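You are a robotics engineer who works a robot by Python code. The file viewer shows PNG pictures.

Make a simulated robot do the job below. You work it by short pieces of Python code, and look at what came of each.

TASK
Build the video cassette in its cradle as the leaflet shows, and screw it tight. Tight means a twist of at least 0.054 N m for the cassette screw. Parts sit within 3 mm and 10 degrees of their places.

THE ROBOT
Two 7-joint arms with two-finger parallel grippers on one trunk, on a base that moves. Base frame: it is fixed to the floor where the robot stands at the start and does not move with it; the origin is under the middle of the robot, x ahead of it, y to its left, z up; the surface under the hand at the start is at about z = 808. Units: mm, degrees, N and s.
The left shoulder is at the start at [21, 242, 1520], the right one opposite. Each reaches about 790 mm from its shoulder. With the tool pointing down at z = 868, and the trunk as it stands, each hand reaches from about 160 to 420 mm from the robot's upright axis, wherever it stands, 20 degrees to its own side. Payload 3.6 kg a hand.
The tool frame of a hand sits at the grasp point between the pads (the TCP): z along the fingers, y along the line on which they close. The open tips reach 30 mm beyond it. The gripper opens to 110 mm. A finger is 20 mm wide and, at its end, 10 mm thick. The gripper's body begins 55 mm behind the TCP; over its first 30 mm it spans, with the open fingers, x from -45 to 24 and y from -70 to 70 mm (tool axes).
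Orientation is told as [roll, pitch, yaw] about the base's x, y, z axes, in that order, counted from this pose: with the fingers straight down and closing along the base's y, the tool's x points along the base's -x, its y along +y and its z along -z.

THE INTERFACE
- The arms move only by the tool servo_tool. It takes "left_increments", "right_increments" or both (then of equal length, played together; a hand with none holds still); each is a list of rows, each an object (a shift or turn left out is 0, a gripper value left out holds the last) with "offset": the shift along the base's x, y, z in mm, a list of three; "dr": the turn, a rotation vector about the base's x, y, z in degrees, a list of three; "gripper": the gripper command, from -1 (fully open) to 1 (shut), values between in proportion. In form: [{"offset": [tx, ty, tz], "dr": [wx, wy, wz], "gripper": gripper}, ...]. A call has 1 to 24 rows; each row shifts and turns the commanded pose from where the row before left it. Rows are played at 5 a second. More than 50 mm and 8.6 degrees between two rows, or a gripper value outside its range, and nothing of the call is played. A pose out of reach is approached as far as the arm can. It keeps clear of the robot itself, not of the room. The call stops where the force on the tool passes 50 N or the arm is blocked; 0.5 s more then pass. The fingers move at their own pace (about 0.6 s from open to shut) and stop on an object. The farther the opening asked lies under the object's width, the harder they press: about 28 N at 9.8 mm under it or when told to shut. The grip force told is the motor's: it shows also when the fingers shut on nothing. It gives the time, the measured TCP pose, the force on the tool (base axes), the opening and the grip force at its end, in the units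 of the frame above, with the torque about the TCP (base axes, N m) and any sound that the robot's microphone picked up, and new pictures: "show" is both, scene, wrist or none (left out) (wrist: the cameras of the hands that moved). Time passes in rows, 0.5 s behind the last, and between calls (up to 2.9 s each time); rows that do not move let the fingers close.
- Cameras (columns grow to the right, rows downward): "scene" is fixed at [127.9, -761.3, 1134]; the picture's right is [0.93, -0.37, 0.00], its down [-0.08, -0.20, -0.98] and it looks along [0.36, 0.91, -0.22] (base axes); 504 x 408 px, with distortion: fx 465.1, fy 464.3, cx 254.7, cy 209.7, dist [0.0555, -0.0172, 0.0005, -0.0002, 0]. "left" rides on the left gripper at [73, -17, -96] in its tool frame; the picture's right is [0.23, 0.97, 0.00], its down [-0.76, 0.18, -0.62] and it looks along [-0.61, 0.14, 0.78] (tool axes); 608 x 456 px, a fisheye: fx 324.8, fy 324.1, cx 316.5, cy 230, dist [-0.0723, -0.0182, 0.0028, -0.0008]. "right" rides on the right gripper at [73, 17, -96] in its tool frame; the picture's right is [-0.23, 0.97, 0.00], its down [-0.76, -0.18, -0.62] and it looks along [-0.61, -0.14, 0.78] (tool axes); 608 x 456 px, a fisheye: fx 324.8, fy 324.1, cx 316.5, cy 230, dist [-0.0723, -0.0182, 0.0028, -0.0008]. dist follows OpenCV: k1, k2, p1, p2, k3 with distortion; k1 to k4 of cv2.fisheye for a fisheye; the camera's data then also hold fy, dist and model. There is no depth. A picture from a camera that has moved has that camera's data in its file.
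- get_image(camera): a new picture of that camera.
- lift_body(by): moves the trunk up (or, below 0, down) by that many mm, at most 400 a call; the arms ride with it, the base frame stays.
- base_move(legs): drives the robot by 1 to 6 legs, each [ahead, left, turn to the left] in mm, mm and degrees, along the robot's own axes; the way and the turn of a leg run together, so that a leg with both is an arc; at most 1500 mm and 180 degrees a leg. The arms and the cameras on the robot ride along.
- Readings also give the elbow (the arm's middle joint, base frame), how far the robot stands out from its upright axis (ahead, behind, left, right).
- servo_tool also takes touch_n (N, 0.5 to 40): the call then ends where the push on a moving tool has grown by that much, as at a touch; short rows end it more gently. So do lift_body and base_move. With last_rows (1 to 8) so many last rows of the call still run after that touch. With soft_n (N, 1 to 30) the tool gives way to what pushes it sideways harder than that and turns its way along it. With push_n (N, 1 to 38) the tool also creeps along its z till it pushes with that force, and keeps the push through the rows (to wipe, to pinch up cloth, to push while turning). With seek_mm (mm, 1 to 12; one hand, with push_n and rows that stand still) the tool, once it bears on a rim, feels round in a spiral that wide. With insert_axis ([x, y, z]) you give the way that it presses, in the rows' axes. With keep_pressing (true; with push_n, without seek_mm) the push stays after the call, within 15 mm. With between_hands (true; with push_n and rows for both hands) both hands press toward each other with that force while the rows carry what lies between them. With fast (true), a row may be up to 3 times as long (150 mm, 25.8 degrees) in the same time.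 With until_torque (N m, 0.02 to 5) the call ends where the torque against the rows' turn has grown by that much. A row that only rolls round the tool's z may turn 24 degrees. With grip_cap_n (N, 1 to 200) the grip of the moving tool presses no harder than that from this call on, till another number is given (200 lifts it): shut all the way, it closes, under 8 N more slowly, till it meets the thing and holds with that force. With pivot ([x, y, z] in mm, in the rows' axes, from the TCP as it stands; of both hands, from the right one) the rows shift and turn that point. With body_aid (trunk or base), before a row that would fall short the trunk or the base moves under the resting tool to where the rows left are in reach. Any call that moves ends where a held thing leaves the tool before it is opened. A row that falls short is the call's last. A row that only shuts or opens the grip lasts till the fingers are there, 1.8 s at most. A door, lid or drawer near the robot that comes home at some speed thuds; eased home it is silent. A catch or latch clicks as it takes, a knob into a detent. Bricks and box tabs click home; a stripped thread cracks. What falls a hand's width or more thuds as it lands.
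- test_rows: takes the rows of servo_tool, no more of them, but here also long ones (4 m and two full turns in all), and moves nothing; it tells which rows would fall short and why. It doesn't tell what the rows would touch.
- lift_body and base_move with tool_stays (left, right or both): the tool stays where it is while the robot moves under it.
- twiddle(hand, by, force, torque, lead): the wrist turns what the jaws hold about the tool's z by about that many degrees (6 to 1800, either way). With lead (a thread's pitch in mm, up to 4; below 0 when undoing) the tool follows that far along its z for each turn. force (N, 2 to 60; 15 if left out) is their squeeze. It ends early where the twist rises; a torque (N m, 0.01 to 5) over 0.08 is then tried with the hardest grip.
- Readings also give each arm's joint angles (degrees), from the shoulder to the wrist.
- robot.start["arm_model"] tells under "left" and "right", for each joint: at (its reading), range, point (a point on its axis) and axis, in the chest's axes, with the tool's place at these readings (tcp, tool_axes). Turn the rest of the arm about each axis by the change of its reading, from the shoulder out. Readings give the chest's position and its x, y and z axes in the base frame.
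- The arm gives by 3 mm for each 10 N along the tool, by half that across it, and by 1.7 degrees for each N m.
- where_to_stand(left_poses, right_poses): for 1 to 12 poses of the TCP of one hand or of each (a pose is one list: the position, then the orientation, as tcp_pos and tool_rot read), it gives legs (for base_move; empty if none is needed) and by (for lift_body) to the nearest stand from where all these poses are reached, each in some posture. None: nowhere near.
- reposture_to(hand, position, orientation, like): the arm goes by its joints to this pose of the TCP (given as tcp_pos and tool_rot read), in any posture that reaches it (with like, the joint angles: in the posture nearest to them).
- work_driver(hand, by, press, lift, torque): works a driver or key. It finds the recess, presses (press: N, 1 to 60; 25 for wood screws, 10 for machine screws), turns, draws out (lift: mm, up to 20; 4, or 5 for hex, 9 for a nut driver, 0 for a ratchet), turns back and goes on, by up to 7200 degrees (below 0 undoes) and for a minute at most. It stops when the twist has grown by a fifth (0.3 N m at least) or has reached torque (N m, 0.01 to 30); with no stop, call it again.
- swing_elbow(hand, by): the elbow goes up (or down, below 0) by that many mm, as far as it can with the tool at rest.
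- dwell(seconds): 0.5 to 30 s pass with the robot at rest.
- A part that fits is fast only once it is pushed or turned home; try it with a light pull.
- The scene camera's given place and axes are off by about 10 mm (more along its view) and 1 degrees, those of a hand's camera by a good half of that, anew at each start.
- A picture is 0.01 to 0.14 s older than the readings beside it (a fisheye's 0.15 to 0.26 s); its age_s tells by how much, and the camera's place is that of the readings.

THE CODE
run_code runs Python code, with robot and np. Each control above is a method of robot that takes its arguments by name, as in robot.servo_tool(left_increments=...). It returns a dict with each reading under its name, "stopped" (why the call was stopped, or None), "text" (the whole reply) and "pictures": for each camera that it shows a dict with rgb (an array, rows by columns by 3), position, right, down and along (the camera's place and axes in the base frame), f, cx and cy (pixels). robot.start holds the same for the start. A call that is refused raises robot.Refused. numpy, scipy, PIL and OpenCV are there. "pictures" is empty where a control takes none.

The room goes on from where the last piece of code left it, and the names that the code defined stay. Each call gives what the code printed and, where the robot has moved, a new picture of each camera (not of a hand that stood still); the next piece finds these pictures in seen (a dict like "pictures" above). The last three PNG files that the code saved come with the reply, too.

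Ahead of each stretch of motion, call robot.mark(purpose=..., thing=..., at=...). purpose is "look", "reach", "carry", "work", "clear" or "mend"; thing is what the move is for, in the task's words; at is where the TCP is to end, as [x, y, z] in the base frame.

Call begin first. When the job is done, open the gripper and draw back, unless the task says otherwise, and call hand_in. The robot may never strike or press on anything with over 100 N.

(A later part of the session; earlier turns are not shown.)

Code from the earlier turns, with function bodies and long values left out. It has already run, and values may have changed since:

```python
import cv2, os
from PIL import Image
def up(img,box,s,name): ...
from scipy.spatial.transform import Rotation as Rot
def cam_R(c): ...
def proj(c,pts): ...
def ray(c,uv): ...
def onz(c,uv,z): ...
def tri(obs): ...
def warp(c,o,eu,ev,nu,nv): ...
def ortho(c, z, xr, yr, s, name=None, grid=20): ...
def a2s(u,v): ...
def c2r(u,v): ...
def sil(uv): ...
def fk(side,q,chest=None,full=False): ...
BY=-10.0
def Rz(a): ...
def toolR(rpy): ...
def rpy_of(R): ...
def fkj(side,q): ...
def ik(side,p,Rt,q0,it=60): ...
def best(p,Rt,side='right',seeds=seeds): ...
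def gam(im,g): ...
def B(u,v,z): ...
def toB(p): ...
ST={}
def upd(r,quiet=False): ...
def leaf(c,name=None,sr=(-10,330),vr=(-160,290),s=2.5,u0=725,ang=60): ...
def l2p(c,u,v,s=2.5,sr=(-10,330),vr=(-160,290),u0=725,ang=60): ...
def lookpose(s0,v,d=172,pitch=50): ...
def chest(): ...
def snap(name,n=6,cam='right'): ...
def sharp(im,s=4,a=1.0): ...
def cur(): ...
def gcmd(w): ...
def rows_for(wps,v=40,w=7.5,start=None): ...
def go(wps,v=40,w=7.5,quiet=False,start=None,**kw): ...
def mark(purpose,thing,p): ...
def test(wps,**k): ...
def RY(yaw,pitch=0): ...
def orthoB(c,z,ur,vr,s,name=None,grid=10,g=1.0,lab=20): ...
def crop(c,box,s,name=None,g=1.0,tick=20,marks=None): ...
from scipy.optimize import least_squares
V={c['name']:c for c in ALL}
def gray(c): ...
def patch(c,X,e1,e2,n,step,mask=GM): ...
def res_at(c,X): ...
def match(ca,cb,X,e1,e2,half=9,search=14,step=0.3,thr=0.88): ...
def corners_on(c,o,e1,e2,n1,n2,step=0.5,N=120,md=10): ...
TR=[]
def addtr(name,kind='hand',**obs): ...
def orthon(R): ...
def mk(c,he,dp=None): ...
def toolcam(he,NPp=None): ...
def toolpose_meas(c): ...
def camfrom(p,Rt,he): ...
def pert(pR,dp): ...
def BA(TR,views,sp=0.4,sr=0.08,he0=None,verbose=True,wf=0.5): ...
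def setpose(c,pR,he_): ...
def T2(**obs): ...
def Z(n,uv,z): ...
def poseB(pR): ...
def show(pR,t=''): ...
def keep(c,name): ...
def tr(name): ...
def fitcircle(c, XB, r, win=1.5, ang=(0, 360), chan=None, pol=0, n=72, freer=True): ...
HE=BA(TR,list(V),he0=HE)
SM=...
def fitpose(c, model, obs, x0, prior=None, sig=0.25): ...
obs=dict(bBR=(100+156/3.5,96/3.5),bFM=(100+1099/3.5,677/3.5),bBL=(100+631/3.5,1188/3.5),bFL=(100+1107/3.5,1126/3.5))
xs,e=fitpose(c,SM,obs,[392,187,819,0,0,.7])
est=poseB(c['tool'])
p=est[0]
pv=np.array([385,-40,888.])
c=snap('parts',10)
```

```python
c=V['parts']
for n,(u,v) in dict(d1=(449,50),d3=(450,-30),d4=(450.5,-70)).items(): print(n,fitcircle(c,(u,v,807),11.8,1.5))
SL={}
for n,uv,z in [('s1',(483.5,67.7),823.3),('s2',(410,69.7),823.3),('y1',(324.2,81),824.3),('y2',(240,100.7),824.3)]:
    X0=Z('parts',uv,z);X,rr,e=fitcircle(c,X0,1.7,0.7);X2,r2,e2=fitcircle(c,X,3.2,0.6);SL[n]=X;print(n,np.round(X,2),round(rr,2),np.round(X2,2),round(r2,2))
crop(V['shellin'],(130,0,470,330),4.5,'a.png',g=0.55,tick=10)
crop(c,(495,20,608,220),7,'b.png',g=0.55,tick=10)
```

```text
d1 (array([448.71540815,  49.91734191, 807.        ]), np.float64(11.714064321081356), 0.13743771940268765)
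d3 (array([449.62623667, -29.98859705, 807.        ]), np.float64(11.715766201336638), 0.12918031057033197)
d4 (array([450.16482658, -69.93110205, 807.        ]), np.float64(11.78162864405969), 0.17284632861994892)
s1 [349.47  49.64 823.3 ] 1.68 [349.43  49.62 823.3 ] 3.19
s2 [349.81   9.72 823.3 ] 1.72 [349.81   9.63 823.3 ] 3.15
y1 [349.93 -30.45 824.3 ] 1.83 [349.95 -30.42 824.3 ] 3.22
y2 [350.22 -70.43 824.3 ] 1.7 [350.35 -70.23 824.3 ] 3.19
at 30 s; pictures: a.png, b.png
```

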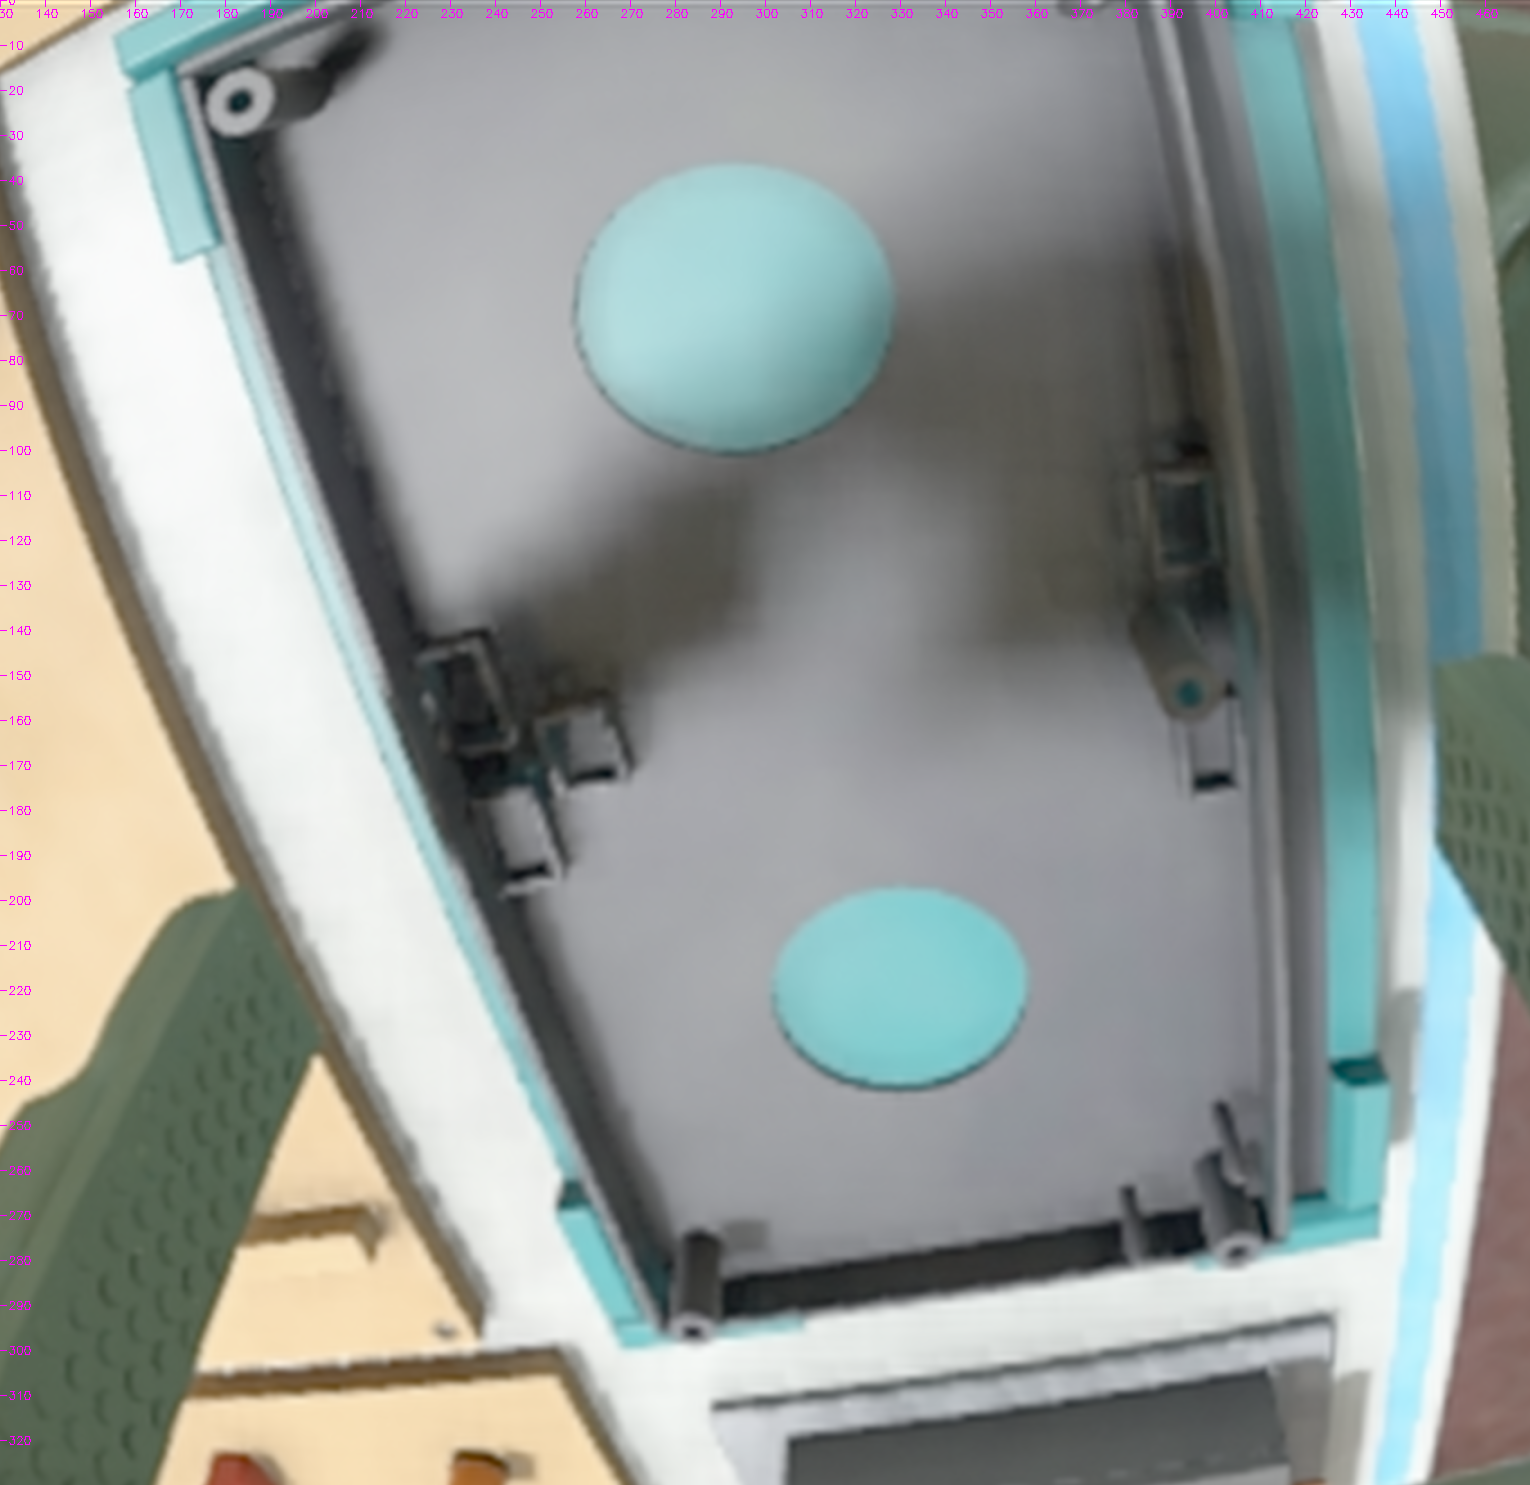

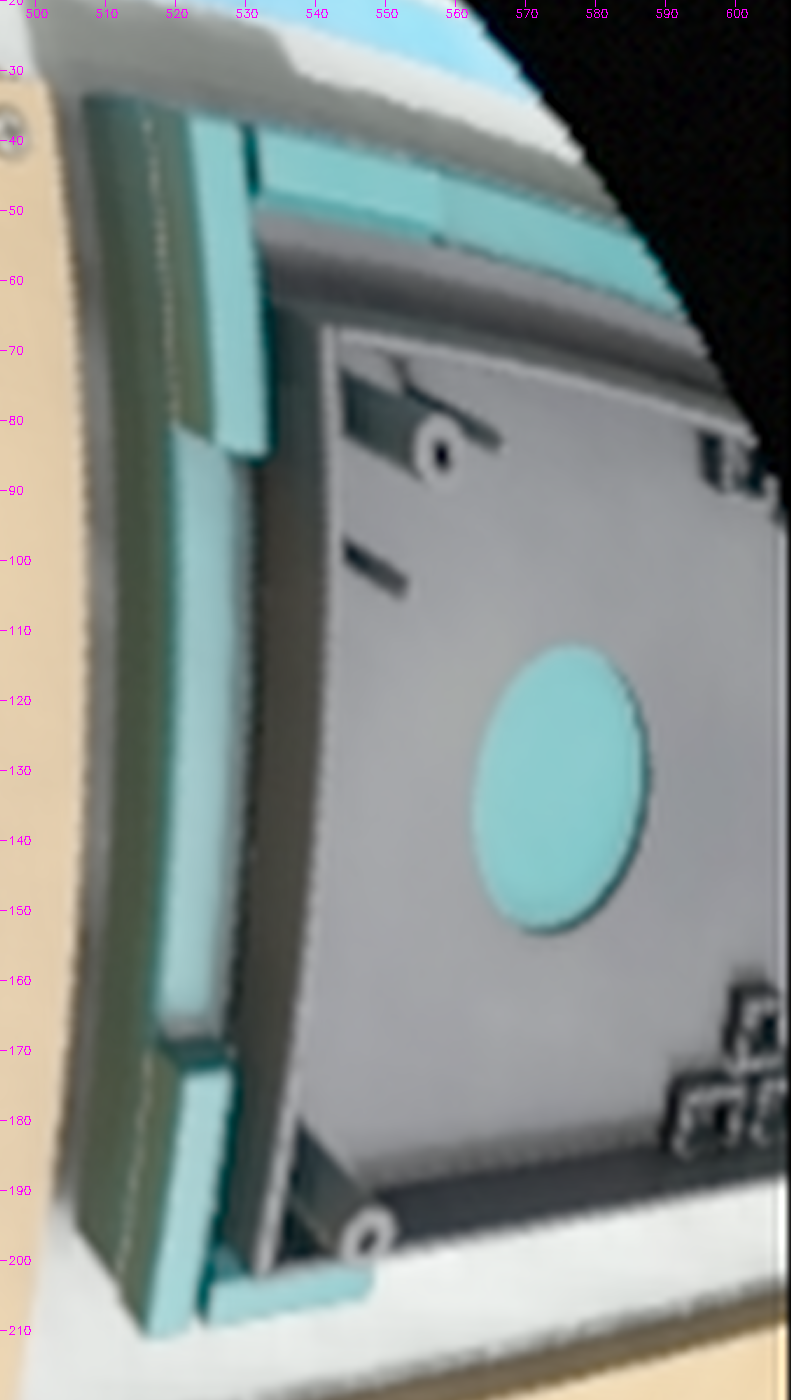

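```python
def mosaic(ims,name,cols):
    h=max(i.shape[0] for i in ims);w=max(i.shape[1] for i in ims);rows=(len(ims)+cols-1)//cols
    M=np.zeros((rows*(h+4),cols*(w+4),3),np.uint8)
    for k,i in enumerate(ims): M[(k//cols)*(h+4):(k//cols)*(h+4)+i.shape[0],(k%cols)*(w+4):(k%cols)*(w+4)+i.shape[1]]=i
    Image.fromarray(M).save(name)
mosaic([crop(V['shell0'],(175,80,225,130),14,g=0.5,tick=5),crop(V['shell0'],(428,35,478,85),14,g=0.5,tick=5),crop(V['shellcarry'],(380,278,430,328),14,g=0.5,tick=5),crop(V['parts'],(530,62,580,112),14,g=0.5,tick=5)],'a.png',2)
mosaic([crop(V['shell90'],(335,0,375,30),14,g=0.5,tick=5),crop(V['stand'],(335,0,375,30),14,g=0.5,tick=5)],'b.png',2)
```

```text
at 30 s; pictures: a.png, b.png
```

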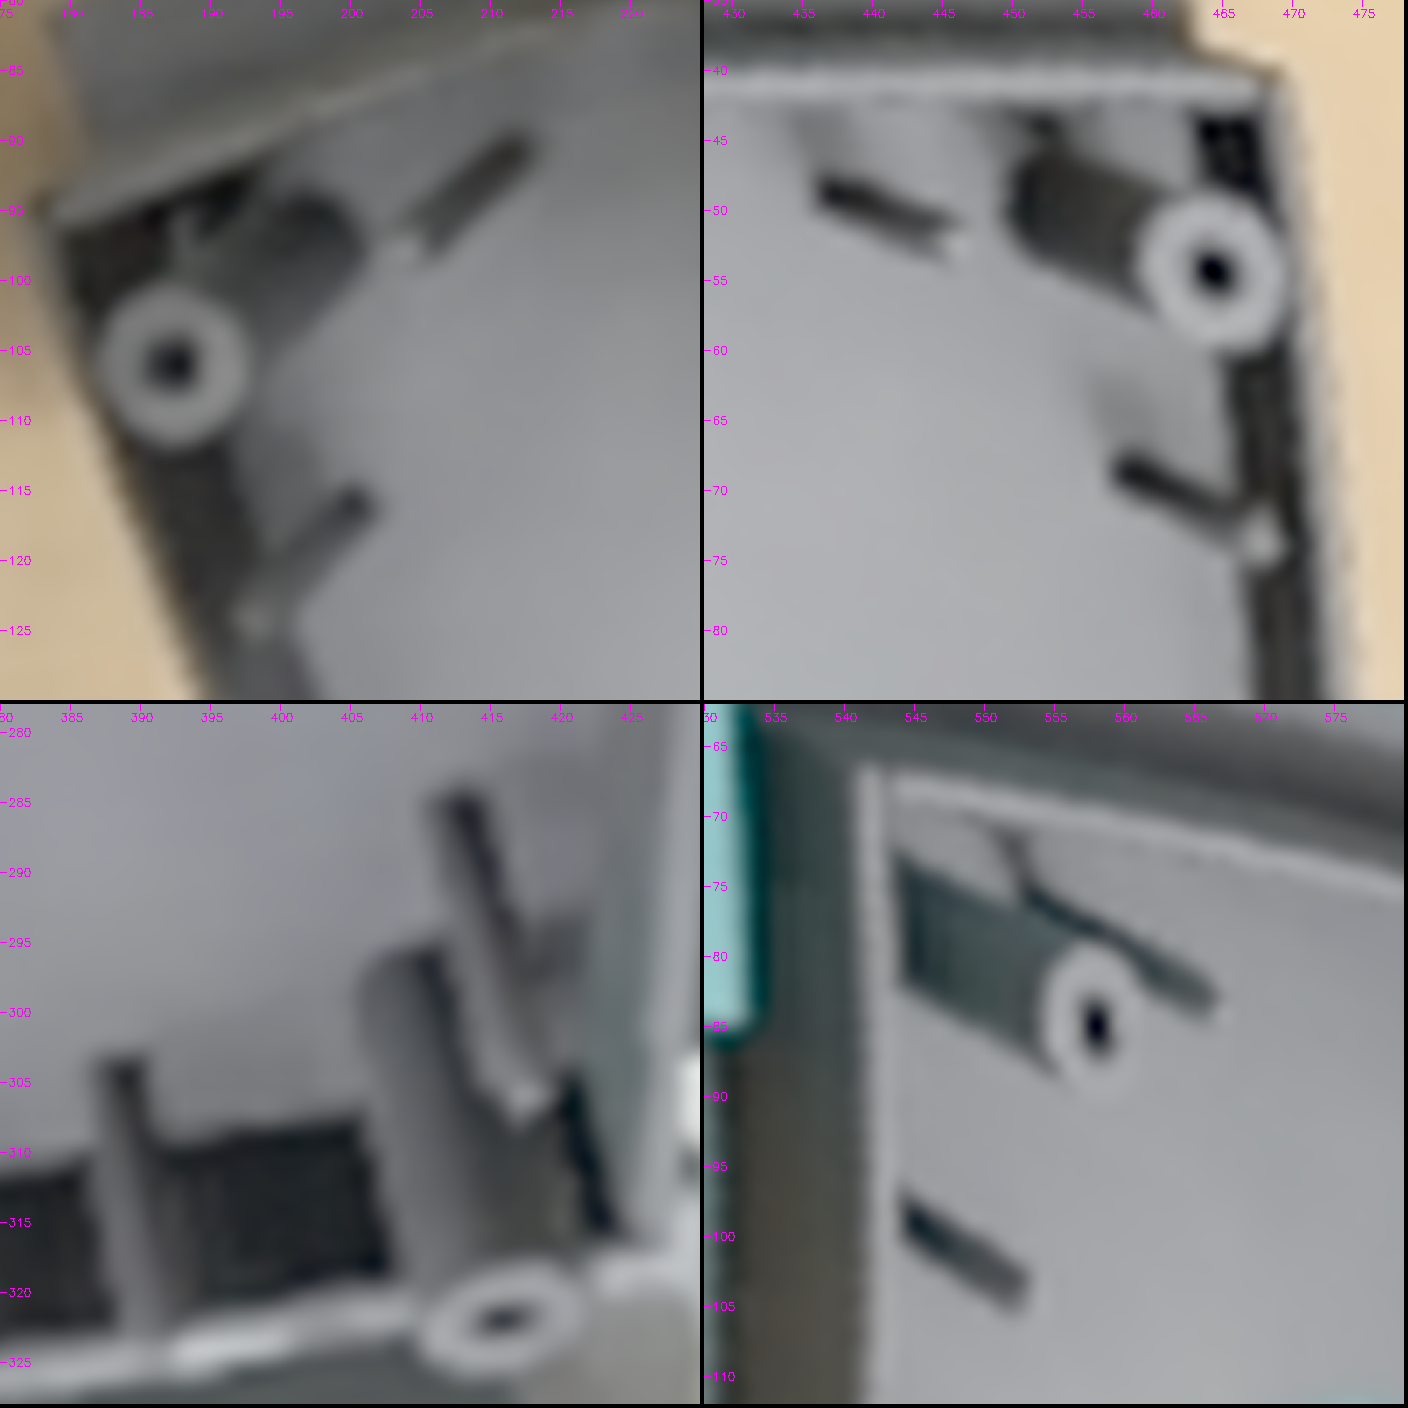

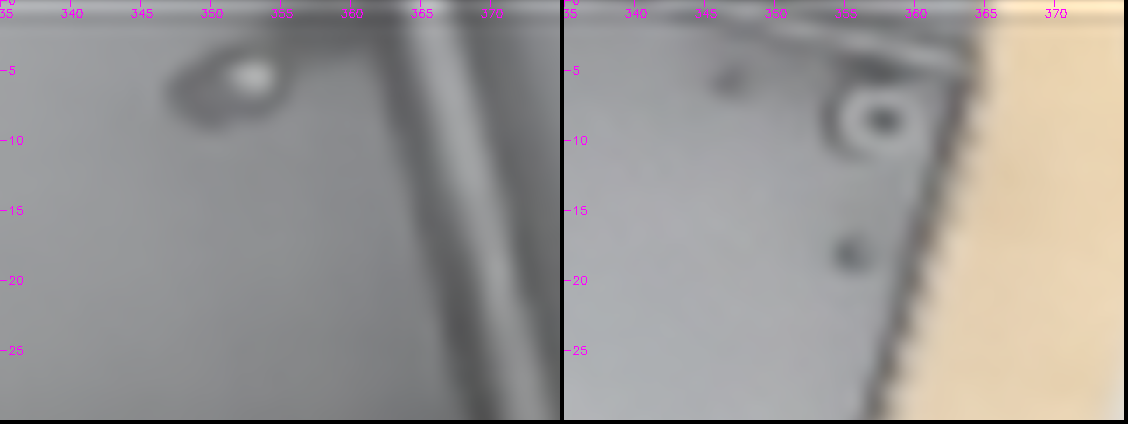

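```python
SO={vn:{} for vn in('stand','shell0','shell90','shellpre','shellcarry','shellin','parts')}
for t in TR:
    if t.get('name') in('bBR','bBL','bFM','bFL','hR','hL'):
        for vn,q in t['obs'].items(): SO[vn][t['name']]=q
del SO['stand']['hR']
SO['shell0'].update(bFR=(187.6,106.1),bFL=(464.4,54.3),pFR=(203.7,97.8),pSR=(193.3,124.3),pFL=(445.8,52.2),pSL=(467.8,73.7))
SO['shell90'].update(pFR=(353,5.4));SO['shellpre'].update(pFL=(415,306))
SO['shellcarry'].update(bBR=(144.6,27.7),bFM=(414,193.4),bBL=(280.3,339.4),bFL=(416,322),pFL=(417.3,306.5))
SO['shellin'].update(bBR=(130+240/4.5,101/4.5),bFM=(130+1189/4.5,692/4.5),bBL=(130+693/4.5,1331/4.5),bFL=(130+1235/4.5,1251/4.5))
SO['parts'].update(bFR=(558,84.9),bBR=(548,196.9),pFR=(566.3,84),pSR=(552.8,104.8))
for vn,z,hs in [('shellcarry',827.5,dict(hR=(392.5,142.5),hL=(391.7,232.5))),('shellin',814,dict(hR=(392.5,142),hL=(392,232))),('parts',814,dict(hR=(392.5,142)))]:
    for n,uv in hs.items():
        X,rr,e=fitcircle(V[vn],uv+(z,),16.4,2.5,chan=(1,-.5,-.5));SO[vn][n]=proj(V[vn],B(*X));print(vn,n,np.round(X,2),round(rr,2),round(e,2))
def smodel(x):
    aB,bB,hB,aF,aM,hs,paF,pbF,paS,pbS,hp=x
    M=dict(bFM=(aM,0,hB))
    for s,k in((1,'L'),(-1,'R')):
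        M['bB'+k]=(aB,s*bB,hB);M['bF'+k]=(aF,s*bB,hB);M['h'+k]=(0,s*hs,0);M['pF'+k]=(paF,s*pbF,hp);M['pS'+k]=(paS,s*pbS,hp)
    return {k:np.array(v,float) for k,v in M.items()}
def place(x,Pm): return (np.asarray(Pm,float)@Rot.from_euler('xyz',x[3:],degrees=True).as_matrix().T+x[:3])
vs=list(SO);x0s={vn:np.array([540,182.9,817.1,0,0,.4]) for vn in vs[:4]};x0s.update(shellcarry=np.array([392.3,187.6,827.6,0,0,.4]),shellin=np.array([392.3,187,814,0,0,.4]),parts=np.array([392.3,187,814,0,0,.4]))
def f(x):
    M=smodel(x[:11]);r=[[(x[1]-84.5)/0.02]]
    for i,vn in enumerate(vs):
        xp=x[11+6*i:17+6*i];ks=list(SO[vn])
        r.append(((proj(V[vn],place(xp,[M[k] for k in ks])@Rz(BY).T)-np.array([SO[vn][k] for k in ks]))/np.array([0.4 if k[0] in'ph' else 0.2 for k in ks])[:,None]).ravel())
        r.append((xp-x0s[vn])/[2,2,2,.2,.2,.5])
    return np.concatenate(r)
s=least_squares(f,np.r_[37.5,84.5,17.3,-39.5,-37.9,44.9,-40.4,73,-25.5,87,14,np.concatenate([x0s[v] for v in vs])],loss='soft_l1')
print(np.round(s.x[:11],2),np.round(np.sqrt(np.diag(np.linalg.inv(s.jac.T@s.jac)))[:11],2),s.cost);SM=smodel(s.x[:11]);SP={vn:s.x[11+6*i:17+6*i] for i,vn in enumerate(vs)}
np.set_printoptions(suppress=True,precision=3,linewidth=160)
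for vn in vs: print(vn,np.round(SP[vn],2))
```

```text
shellcarry hR [392.59 142.68 827.5 ] 16.01 0.11
shellcarry hL [391.8  232.12 827.5 ] 15.66 0.15
shellin hR [394.02 142.39 814.  ] 16.36 0.1
shellin hL [393.15 232.36 814.  ] 16.27 0.16
parts hR [392.09 137.54 814.  ] 15.7 0.21
[ 37.56  84.5   17.74 -39.4  -37.99  44.97 -40.34  73.26 -25.7   86.67
  15.04] [0.08 0.02 0.18 0.1  0.08 0.09 0.14 0.2  0.2  0.24 0.28] 12.997253829329463
stand [540.2  182.86 816.34   0.01  -0.01   0.55]
shell0 [540.16 182.87 816.58  -0.07  -0.04   0.57]
shell90 [540.03 183.02 816.4    0.07  -0.23   0.42]
shellpre [540.07 183.   816.5    0.09  -0.14   0.54]
shellcarry [392.32 187.78 826.98   0.01   0.14   0.51]
shellin [393.61 187.4  814.1    0.1   -0.14   0.51]
parts [392.81 186.24 811.09  -0.03  -0.08   0.66]
at 30 s; pictures: none, as the robot has not moved
```

```python
SH=np.array([393.3,187.2,813.8,0,0,0.52])
def tcp_for(X,R,off): return np.asarray(X,float)-R@np.asarray(off,float)
def intool(c,XB):
    p,R=poseB(c['tool']);return R.T@(np.asarray(XB)-p)
OFF=np.array([5.5,0,23.5])
R=RY(-30);p=tcp_for(SL['s1'],R,OFF)
Rp=RY(-60);pp=tcp_for(place(SH,SM['pFL'])+[0,0,20],Rp,OFF)
test([dict(p=p,R=R),dict(p=pp,R=Rp)])
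mark('reach','silver guide sleeve',p)
est=poseB(V['parts']['tool'])
r=go([dict(p=p+[2,-5,20],R=R,g=gcmd(18),v=30),dict(p=p+[0,0,8],v=12),dict(p=p,v=5)],start=est)
c=snap('s1pre');show(poseB(c['tool']));print(p)
def ring(c,X0,ri=1.7,ro=3.2):
    X,rr,e=fitcircle(c,X0,ri,1.2);X2,r2,e2=fitcircle(c,X,ro,0.6);print('ring',X,round(rr,2),X2,round(r2,2),'tool',intool(c,X));return X
X=ring(c,SL['s1'])
crop(c,(250,120,380,230),9,'a.png',g=0.8,tick=10,marks=[(proj(c,B(*X)),(255,0,0))])
```

```text
every row is in reach
stop None | t 31.6 | R [354.2  46.6 848. ] [  0.    0.1 -40.1] F [0.3, 0.8, 0.3] open 18.1 grip 0.0 q [-29.  -6.  22. 112.  36. -99.  62.]
 [353.86  46.9  847.45] [ -0.01   0.03 -30.07]
[354.23   46.892 846.8  ]
ring [348.376  49.996 823.3  ] 3.15 [348.255  50.348 823.3  ] 3.4 tool [ 6.285 -0.067 24.152]
at 32 s; pictures: scene, right, a.png
```

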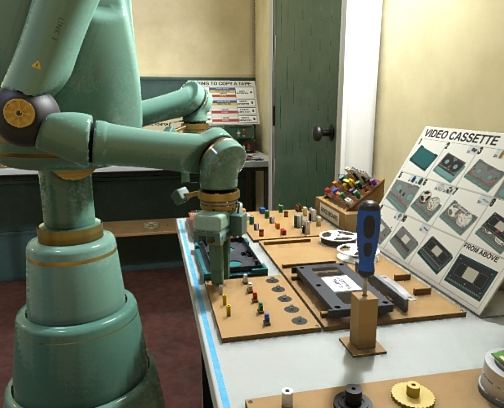

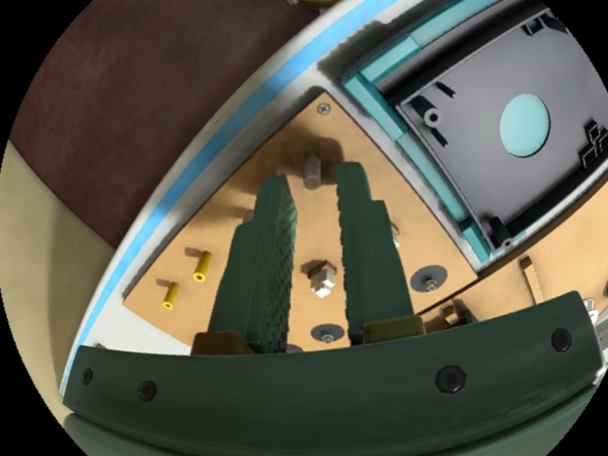

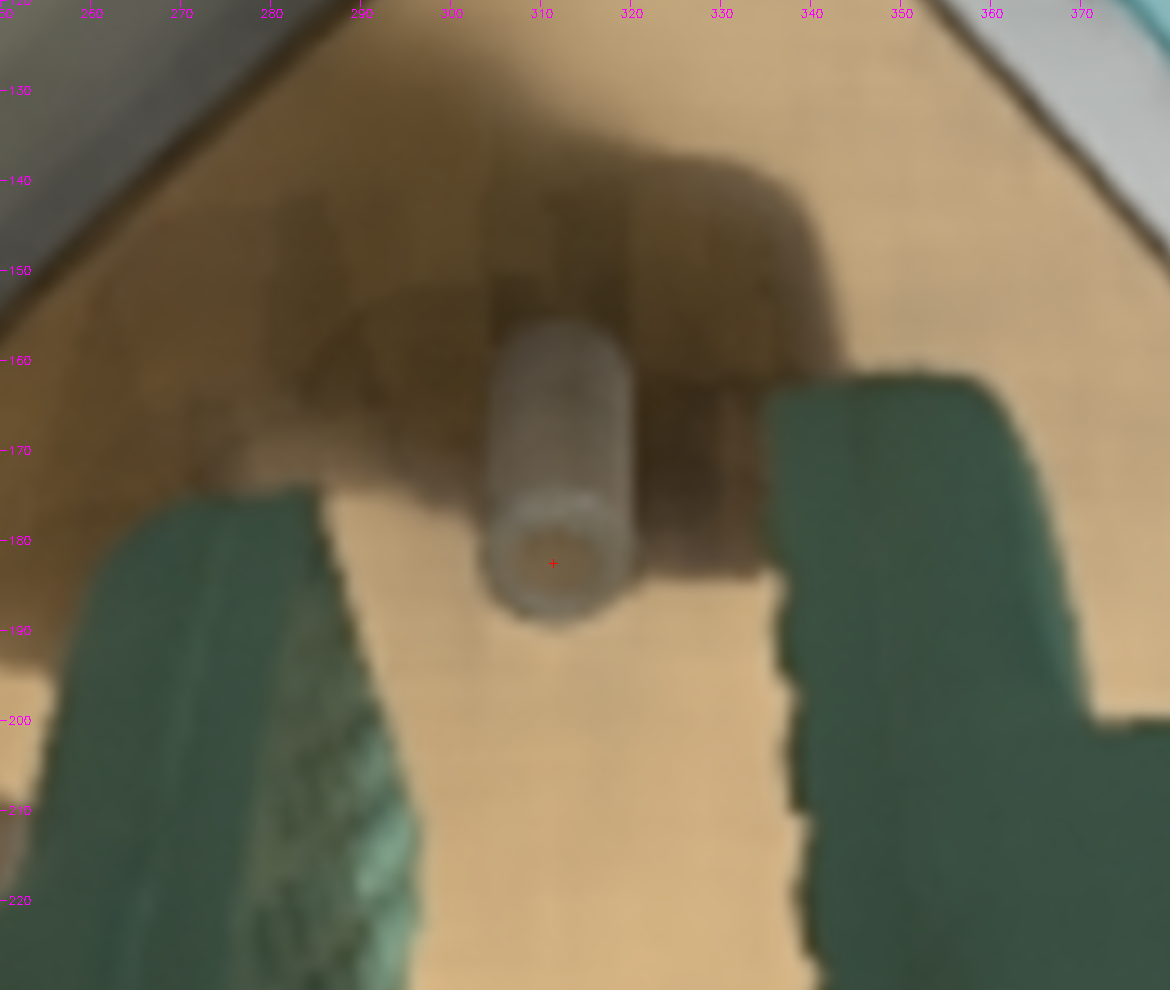

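```python
def rect(c,XB,half,step,g=0.7):
    a=np.arange(-half,half+1e-6,step);pts=np.stack(np.broadcast_arrays(XB[0]+a[:,None],XB[1]+a[None,:],XB[2]+0*a[:,None]),-1)@Rz(BY).T
    m=proj(c,pts).astype(np.float32);ok=(m[...,0]>1)&(m[...,0]<606)&(m[...,1]>1)&(m[...,1]<454)
    return cv2.remap(gray(c),m[...,0],m[...,1],cv2.INTER_CUBIC),ok
def peak(S_):
    _,mx,_,(i,j)=cv2.minMaxLoc(S_)
    if i in(0,S_.shape[1]-1) or j in(0,S_.shape[0]-1): return None
    di=0.5*(S_[j,i-1]-S_[j,i+1])/(S_[j,i-1]-2*S_[j,i]+S_[j,i+1]);dj=0.5*(S_[j-1,i]-S_[j+1,i])/(S_[j-1,i]-2*S_[j,i]+S_[j+1,i])
    return j+dj,i+di,mx
def bosshole(c,XB,search=3.5,rh=1.2,ro=3.0):
    st=0.1;img,ok=rect(c,XB,ro+search,st);a=np.arange(-ro,ro+1e-6,st);rr=np.hypot(a[:,None],a[None])
    bl=0.7*res_at(c,B(*XB))/st
    t=cv2.GaussianBlur((rr>rh).astype(np.float32),(0,0),bl);m=(rr<=ro).astype(np.float32)
    S_=np.nan_to_num(cv2.matchTemplate(img,t,cv2.TM_CCOEFF_NORMED,mask=m),nan=0,posinf=0,neginf=0);pk=peak(S_)
    if pk is None or not ok[int(pk[0]):int(pk[0])+len(a),int(pk[1]):int(pk[1])+len(a)].all(): return None,0
    return np.array([XB[0]-search+pk[0]*st,XB[1]-search+pk[1]*st,XB[2]]),pk[2]
def locate(c,pts,uvs,sig,prior=(0.9,0.9,0.7,0.2,0.2,0.2),apply=True):
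    M=toolpose_meas(c);Pw=np.array(pts)@Rz(BY).T;uvs=np.array(uvs);sig=np.array(sig)[:,None]
    f=lambda x:np.r_[((proj(camfrom(*pert(M,x),HE),Pw)-uvs)/sig).ravel(),x/np.array(prior)]
    s=least_squares(f,np.zeros(6),loss='soft_l1',f_scale=1.5)
    if apply: setpose(c,pert(M,s.x),HE)
    return s.x,s.fun[:-6].reshape(-1,2)*sig
def loc_shell(c,keys=('bFR','bFM','bFL','bBR','bBL','hR','hL'),extra=(),thr=0.8,verbose=True):
    for it in range(2):
        pts=[];uvs=[];sg=[];nm=[]
        for k in keys:
            X=place(SH,SM[k]);q=proj(c,B(*X))
            if not(3<q[0]<604 and 3<q[1]<345): continue
            if k[0]=='b':
                Y,sc=bosshole(c,X,3.5 if it==0 else 1.5)
                if Y is None or sc<thr: continue
                sg.append(0.2)
            else:
                Y,rr,e=fitcircle(c,X,16.35,2.0 if it==0 else 1.0)
                if abs(rr-16.35)>0.35 or e>0.2: continue
                sg.append(0.5)
            pts.append(X);uvs.append(proj(c,B(*Y)));nm.append(k)
        for k,X,q,s_ in extra: pts.append(X);uvs.append(q);sg.append(s_);nm.append(k)
        if not pts: print('no landmarks');return
        x,e=locate(c,pts,uvs,sg)
    c['lm']=dict(zip(nm,uvs))
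    if verbose: print('loc',np.round(x,2),{k:tuple(float(a) for a in np.round(v,1)) for k,v in zip(nm,e)});show(poseB(c['tool']),'tool')
loc_shell(V['shellin']);loc_shell(V['parts']);loc_shell(c)
for z in(822.5,823.3,824): print('top',Z('s1pre',(311.6,181.8),z))
d=B(*SL['s1'])-c['position'];d=toB(d)[:2];d/=np.linalg.norm(d)
for z in(806,807,808): print('base',Z('s1pre',(312.3,155.2),z)+np.r_[3.15*d,0])
print(T2(s1pre=(311.6,181.8),parts=(483.5,67.7)),T2(s1pre=(323.7,108.3),parts=(495.9,38.6)))
```

```text
loc [-0.27 -0.02 -0.45 -0.12  0.07 -0.01] {'bFM': (0.1, -0.0), 'bFL': (-0.1, 0.0), 'bBR': (-0.0, -0.1), 'bBL': (0.1, -0.1), 'hR': (-0.4, 0.7)}
tool [391.64 186.31 882.46] [ 0.    0.32 90.67]
loc [ 0.71  1.32  1.27  0.25 -0.12  0.03] {'bFR': (-0.0, 0.0), 'bBR': (0.1, 0.0), 'hR': (0.1, -0.2)}
tool [386.09 -40.04 888.78] [ 0.26 -0.01  0.67]
loc [ 2.03  1.3   1.23  0.15 -0.09 -0.  ] {'bFR': (-0.0, 0.0), 'hR': (0.4, -0.1)}
tool [355.64  48.53 848.68] [  0.17   0.06 -30.07]
top [350.82  51.13 822.5 ]
top [350.49  51.46 823.3 ]
top [350.2   51.74 824.  ]
base [350.409  51.265 806.   ]
base [350.079  51.595 807.   ]
base [349.739  51.925 808.   ]
(array([350.15,  51.77, 824.07]), [array([-0., -0.]), array([0., 0.])]) (array([334.91,  71.47, 807.82]), [array([-0.7, -0.5]), array([0.2, 0.5])])
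at 32 s; pictures: none, as the robot has not moved
```

```python
est=poseB(c['tool']);p=tcp_for([350.15,51.77,824.05],est[1],OFF)
r=go([dict(p=p),dict(g=1),dict(n=4)],start=est,grip_cap_n=14)
c=snap('s1grip');crop(c,(270,135,360,205),10,'a.png',g=0.8,tick=10)
if 3<ST['right_opening']<8:
    Rp=RY(-60);top=place(SH,SM['pFL'])+[0,0,17+5];pp=tcp_for(top,Rp,OFF)
    mark('carry','silver guide sleeve',pp)
    r=go([dict(p=p+[0,0,16],v=8),dict(p=p+[0,20,40]),dict(p=pp+[0,-20,14],R=Rp),dict(p=pp,v=15)],start=(p,est[1]))
    c=snap('s1hover');loc_shell(c)
    crop(c,(240,90,400,210),8,'b.png',g=0.6,tick=10)
```

```text
stop None | t 33.9 | R [353.4  47.4 846.9] [  0.1   0.1 -40.1] F [0.7, 1.4, 0.6] open 5.4 grip 12.4 q [-29.  -6.  22. 112.  36. -98.  62.]
stop None | t 37.2 | R [353.1 255.4 874.3] [ -0.2  -0.6 -70. ] F [-0.4, 0.1, -0.6] open 5.4 grip 13.4 q [ -16.   -3.  -17.  108.   29. -113.  137.]
loc [ 1.66  0.92  0.31 -0.04  0.05 -0.15] {'bFL': (0.1, 0.0), 'bBL': (0.1, -0.1), 'hR': (-0.7, 0.2), 'hL': (-0.2, -0.1)}
tool [354.06 256.23 873.38] [ -0.21  -0.57 -60.13]
at 37 s; pictures: scene, right, a.png, b.png
```

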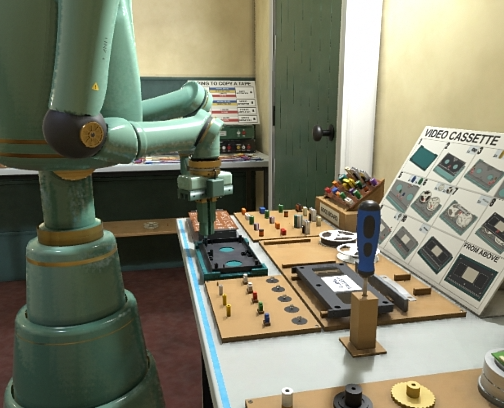

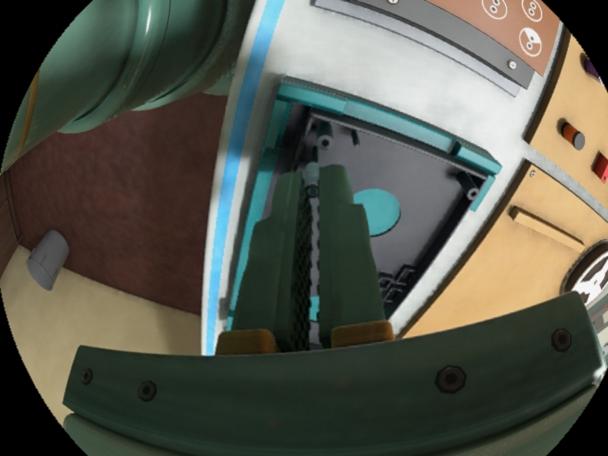

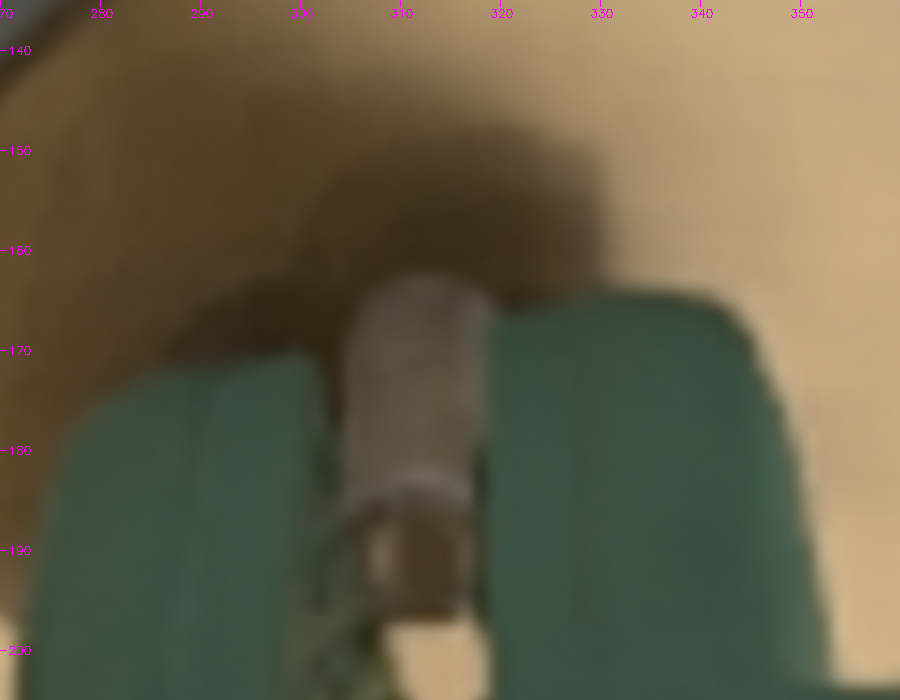

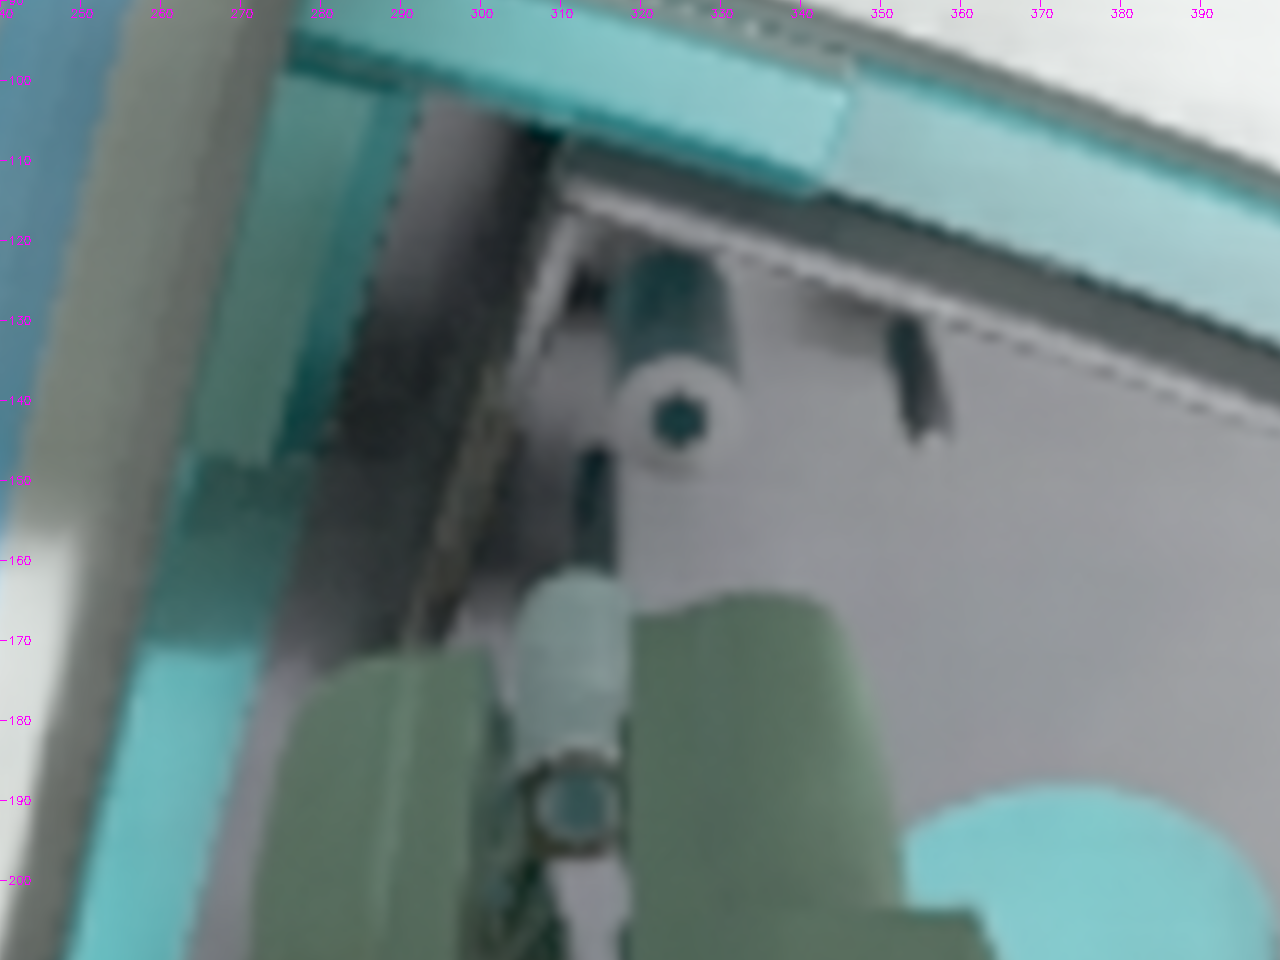

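```python
TC=camfrom(np.zeros(3),np.eye(3),HE)
def tz(uv,z):
    r=ray(TC,uv);return TC['position']+r*(z-TC['position'][2])/r[2]
def cyl(X,r,n=40):
    a=np.linspace(0,2*np.pi,n);return np.array(X)+r*np.c_[np.cos(a),np.sin(a),0*a]
g=V['s1grip'];loc_shell(g)
print('grip view: top',tz((312,190.5),23.5),'bottom edge',tz((312.3,162.2),40.5),'hover',tz((312.5,160.8),40.5))
print('where the sleeve stood, in the tool',intool(g,[350.15,51.77,824.05]))
c=V['s1hover'];pin=place(SH,SM['pFL']);print('pin in tool',intool(c,pin))
ms=[(proj(c,cyl(pin-[0,0,z],1.3)@Rz(BY).T),(255,255,0)) for z in(0,15)]+[(proj(TC,cyl([3.7,0,z],3.15)),(255,0,0)) for z in(23.5,40.5)]+[(proj(c,cyl(place(SH,SM['pSL'])-[0,0,z],1.3)@Rz(BY).T),(255,255,0)) for z in(0,15)]
crop(c,(290,120,370,205),14,'a.png',g=0.6,tick=10,marks=ms)
mosaic([crop(V[n],(290,80,360,205),9,g=0.7,tick=10) for n in('s1pre','s1grip')],'b.png',2)
```

```text
loc [ 1.15  1.63  0.2  -0.01  0.01 -0.02] {'bFR': (0.0, 0.0), 'bBR': (0.0, 0.0), 'hR': (-0.2, -0.2)}
tool [353.89  48.77 846.38] [  0.11   0.07 -30.09]
grip view: top [ 3.178 -0.541 23.5  ] bottom edge [ 6.663  0.047 40.5  ] hover [ 7.294  0.273 40.5  ]
where the sleeve stood, in the tool [ 4.713  0.675 22.337]
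pin in tool [ 4.666  0.559 44.49 ]
at 37 s; pictures: a.png, b.png
```

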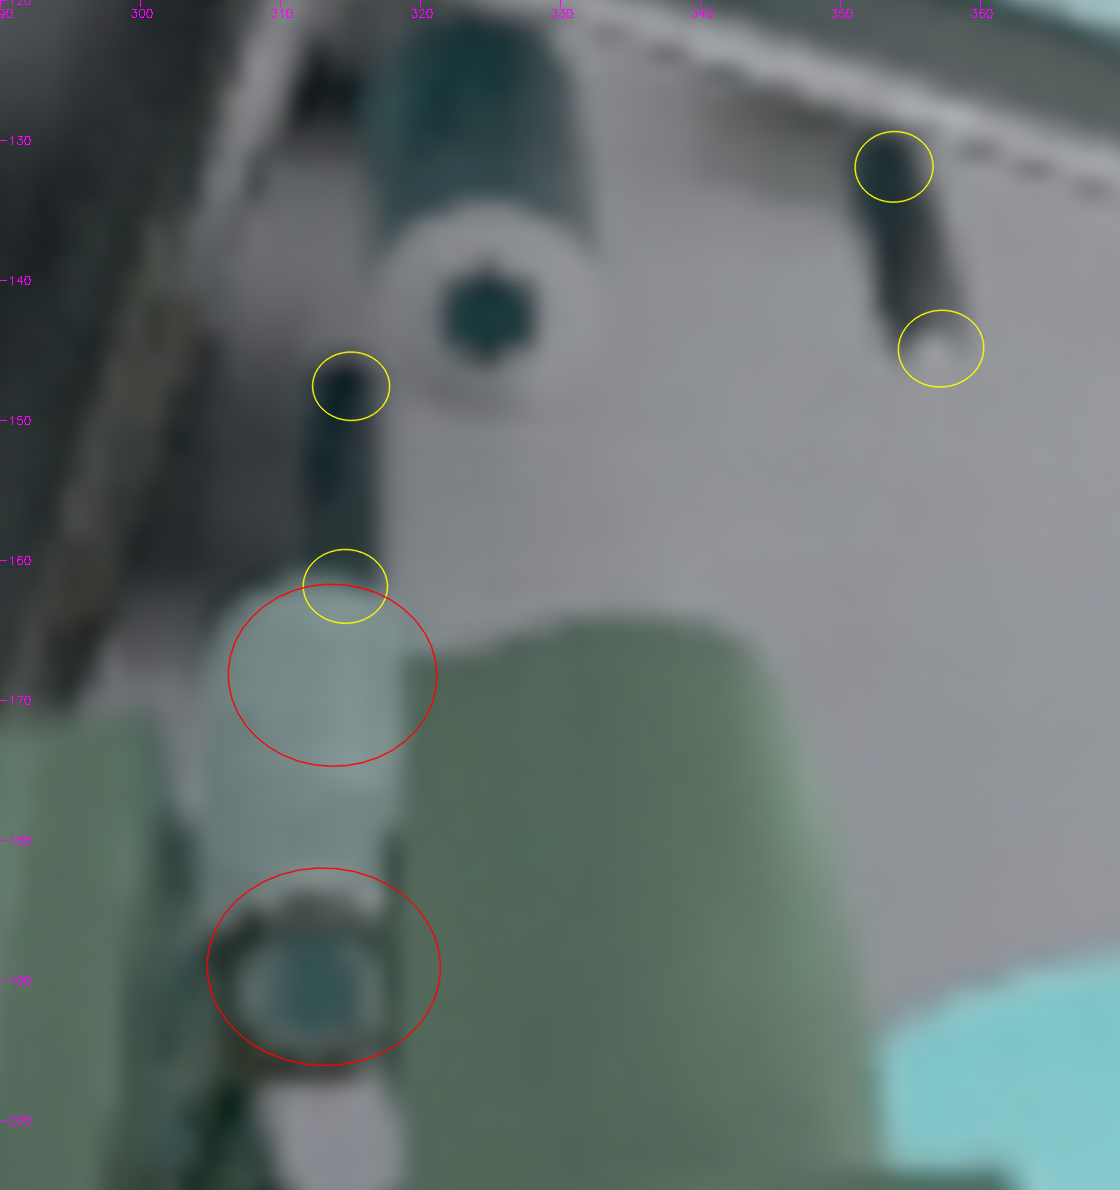

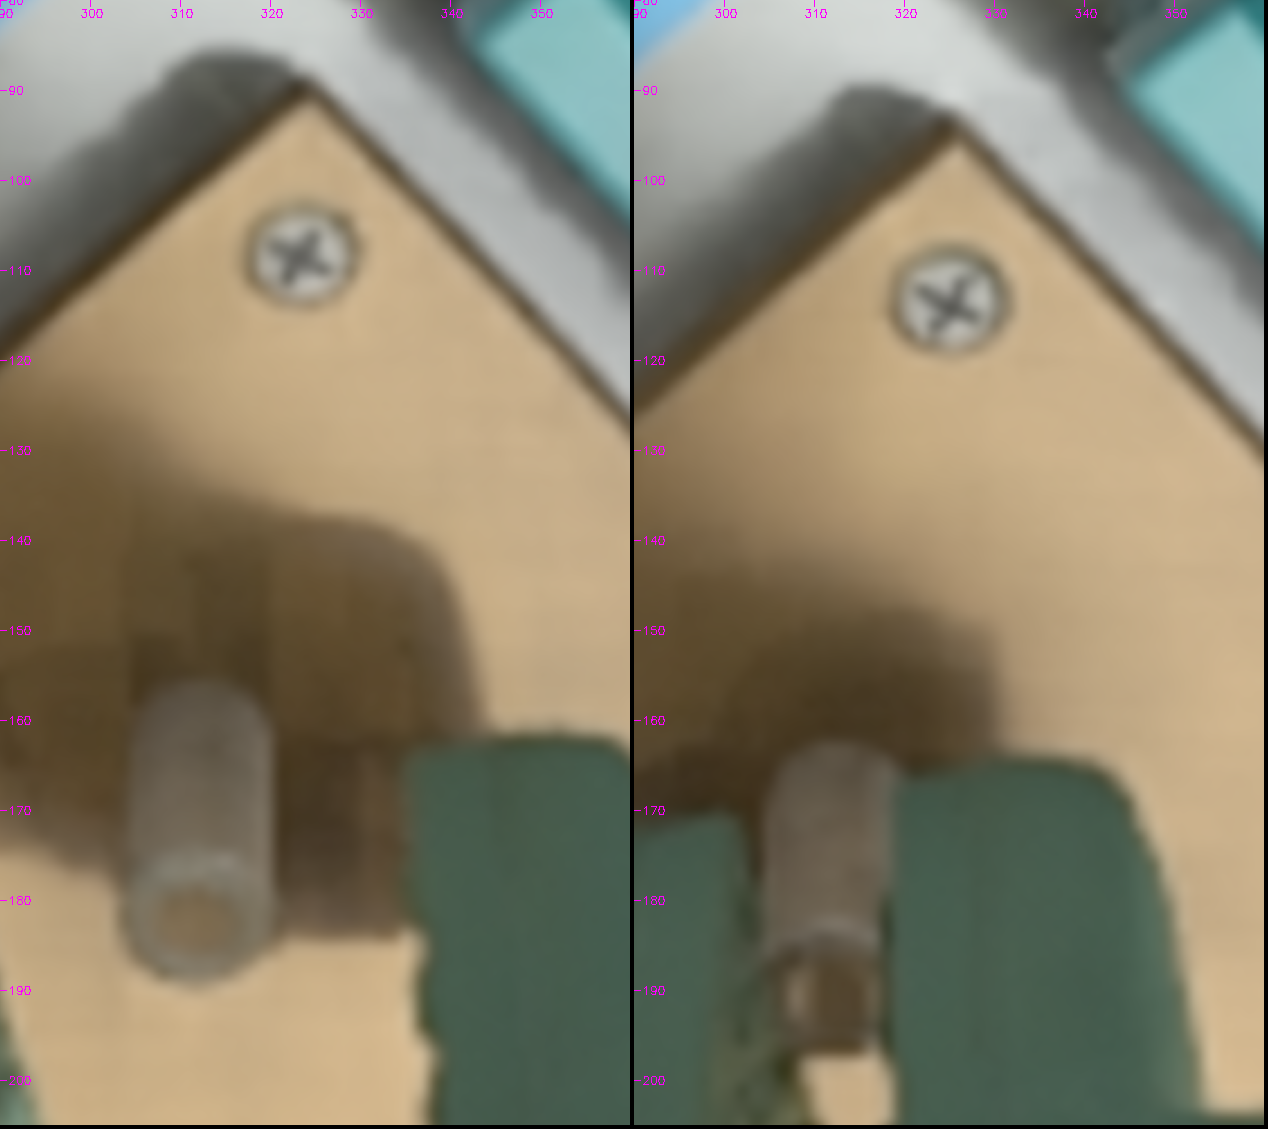

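```python
c=snap('s1hover2',10);print(ST['time'],c['age_s'],c['nom'][0]-V['s1hover']['nom'][0],seen['right']['position']-c['nom'][0]);loc_shell(c)
pin=place(SH,SM['pFL']);print('pin in tool',intool(c,pin))
def sleeve_view(c,key,xy,name,box=(290,120,370,205),ztop=22.5,L=17):
    pin=place(SH,SM[key])
    ms=[(proj(c,cyl(pin-[0,0,z],1.3)@Rz(BY).T),(255,255,0)) for z in(0,15)]+[(proj(TC,cyl([xy[0],xy[1],z],3.15)),(255,0,0)) for z in(ztop,ztop+L)]
    a=crop(c,box,9,g=0.6,tick=10,marks=ms);b=crop(c,box,9,g=0.6,tick=10);mosaic([a,b],name,2)
sleeve_view(c,'pFL',(4.0,-0.3),'a.png')
```

```text
37.2 0.16 [0. 0. 0.] [0. 0. 0.]
loc [ 1.63  0.77  0.09  0.02 -0.06 -0.06] {'bFL': (0.0, -0.0), 'bBL': (0.0, 0.0), 'hL': (-0.2, -0.0)}
tool [354.06 256.07 873.16] [ -0.09  -0.56 -60.04]
pin in tool [ 4.787  0.549 44.277]
at 37 s; pictures: a.png
```

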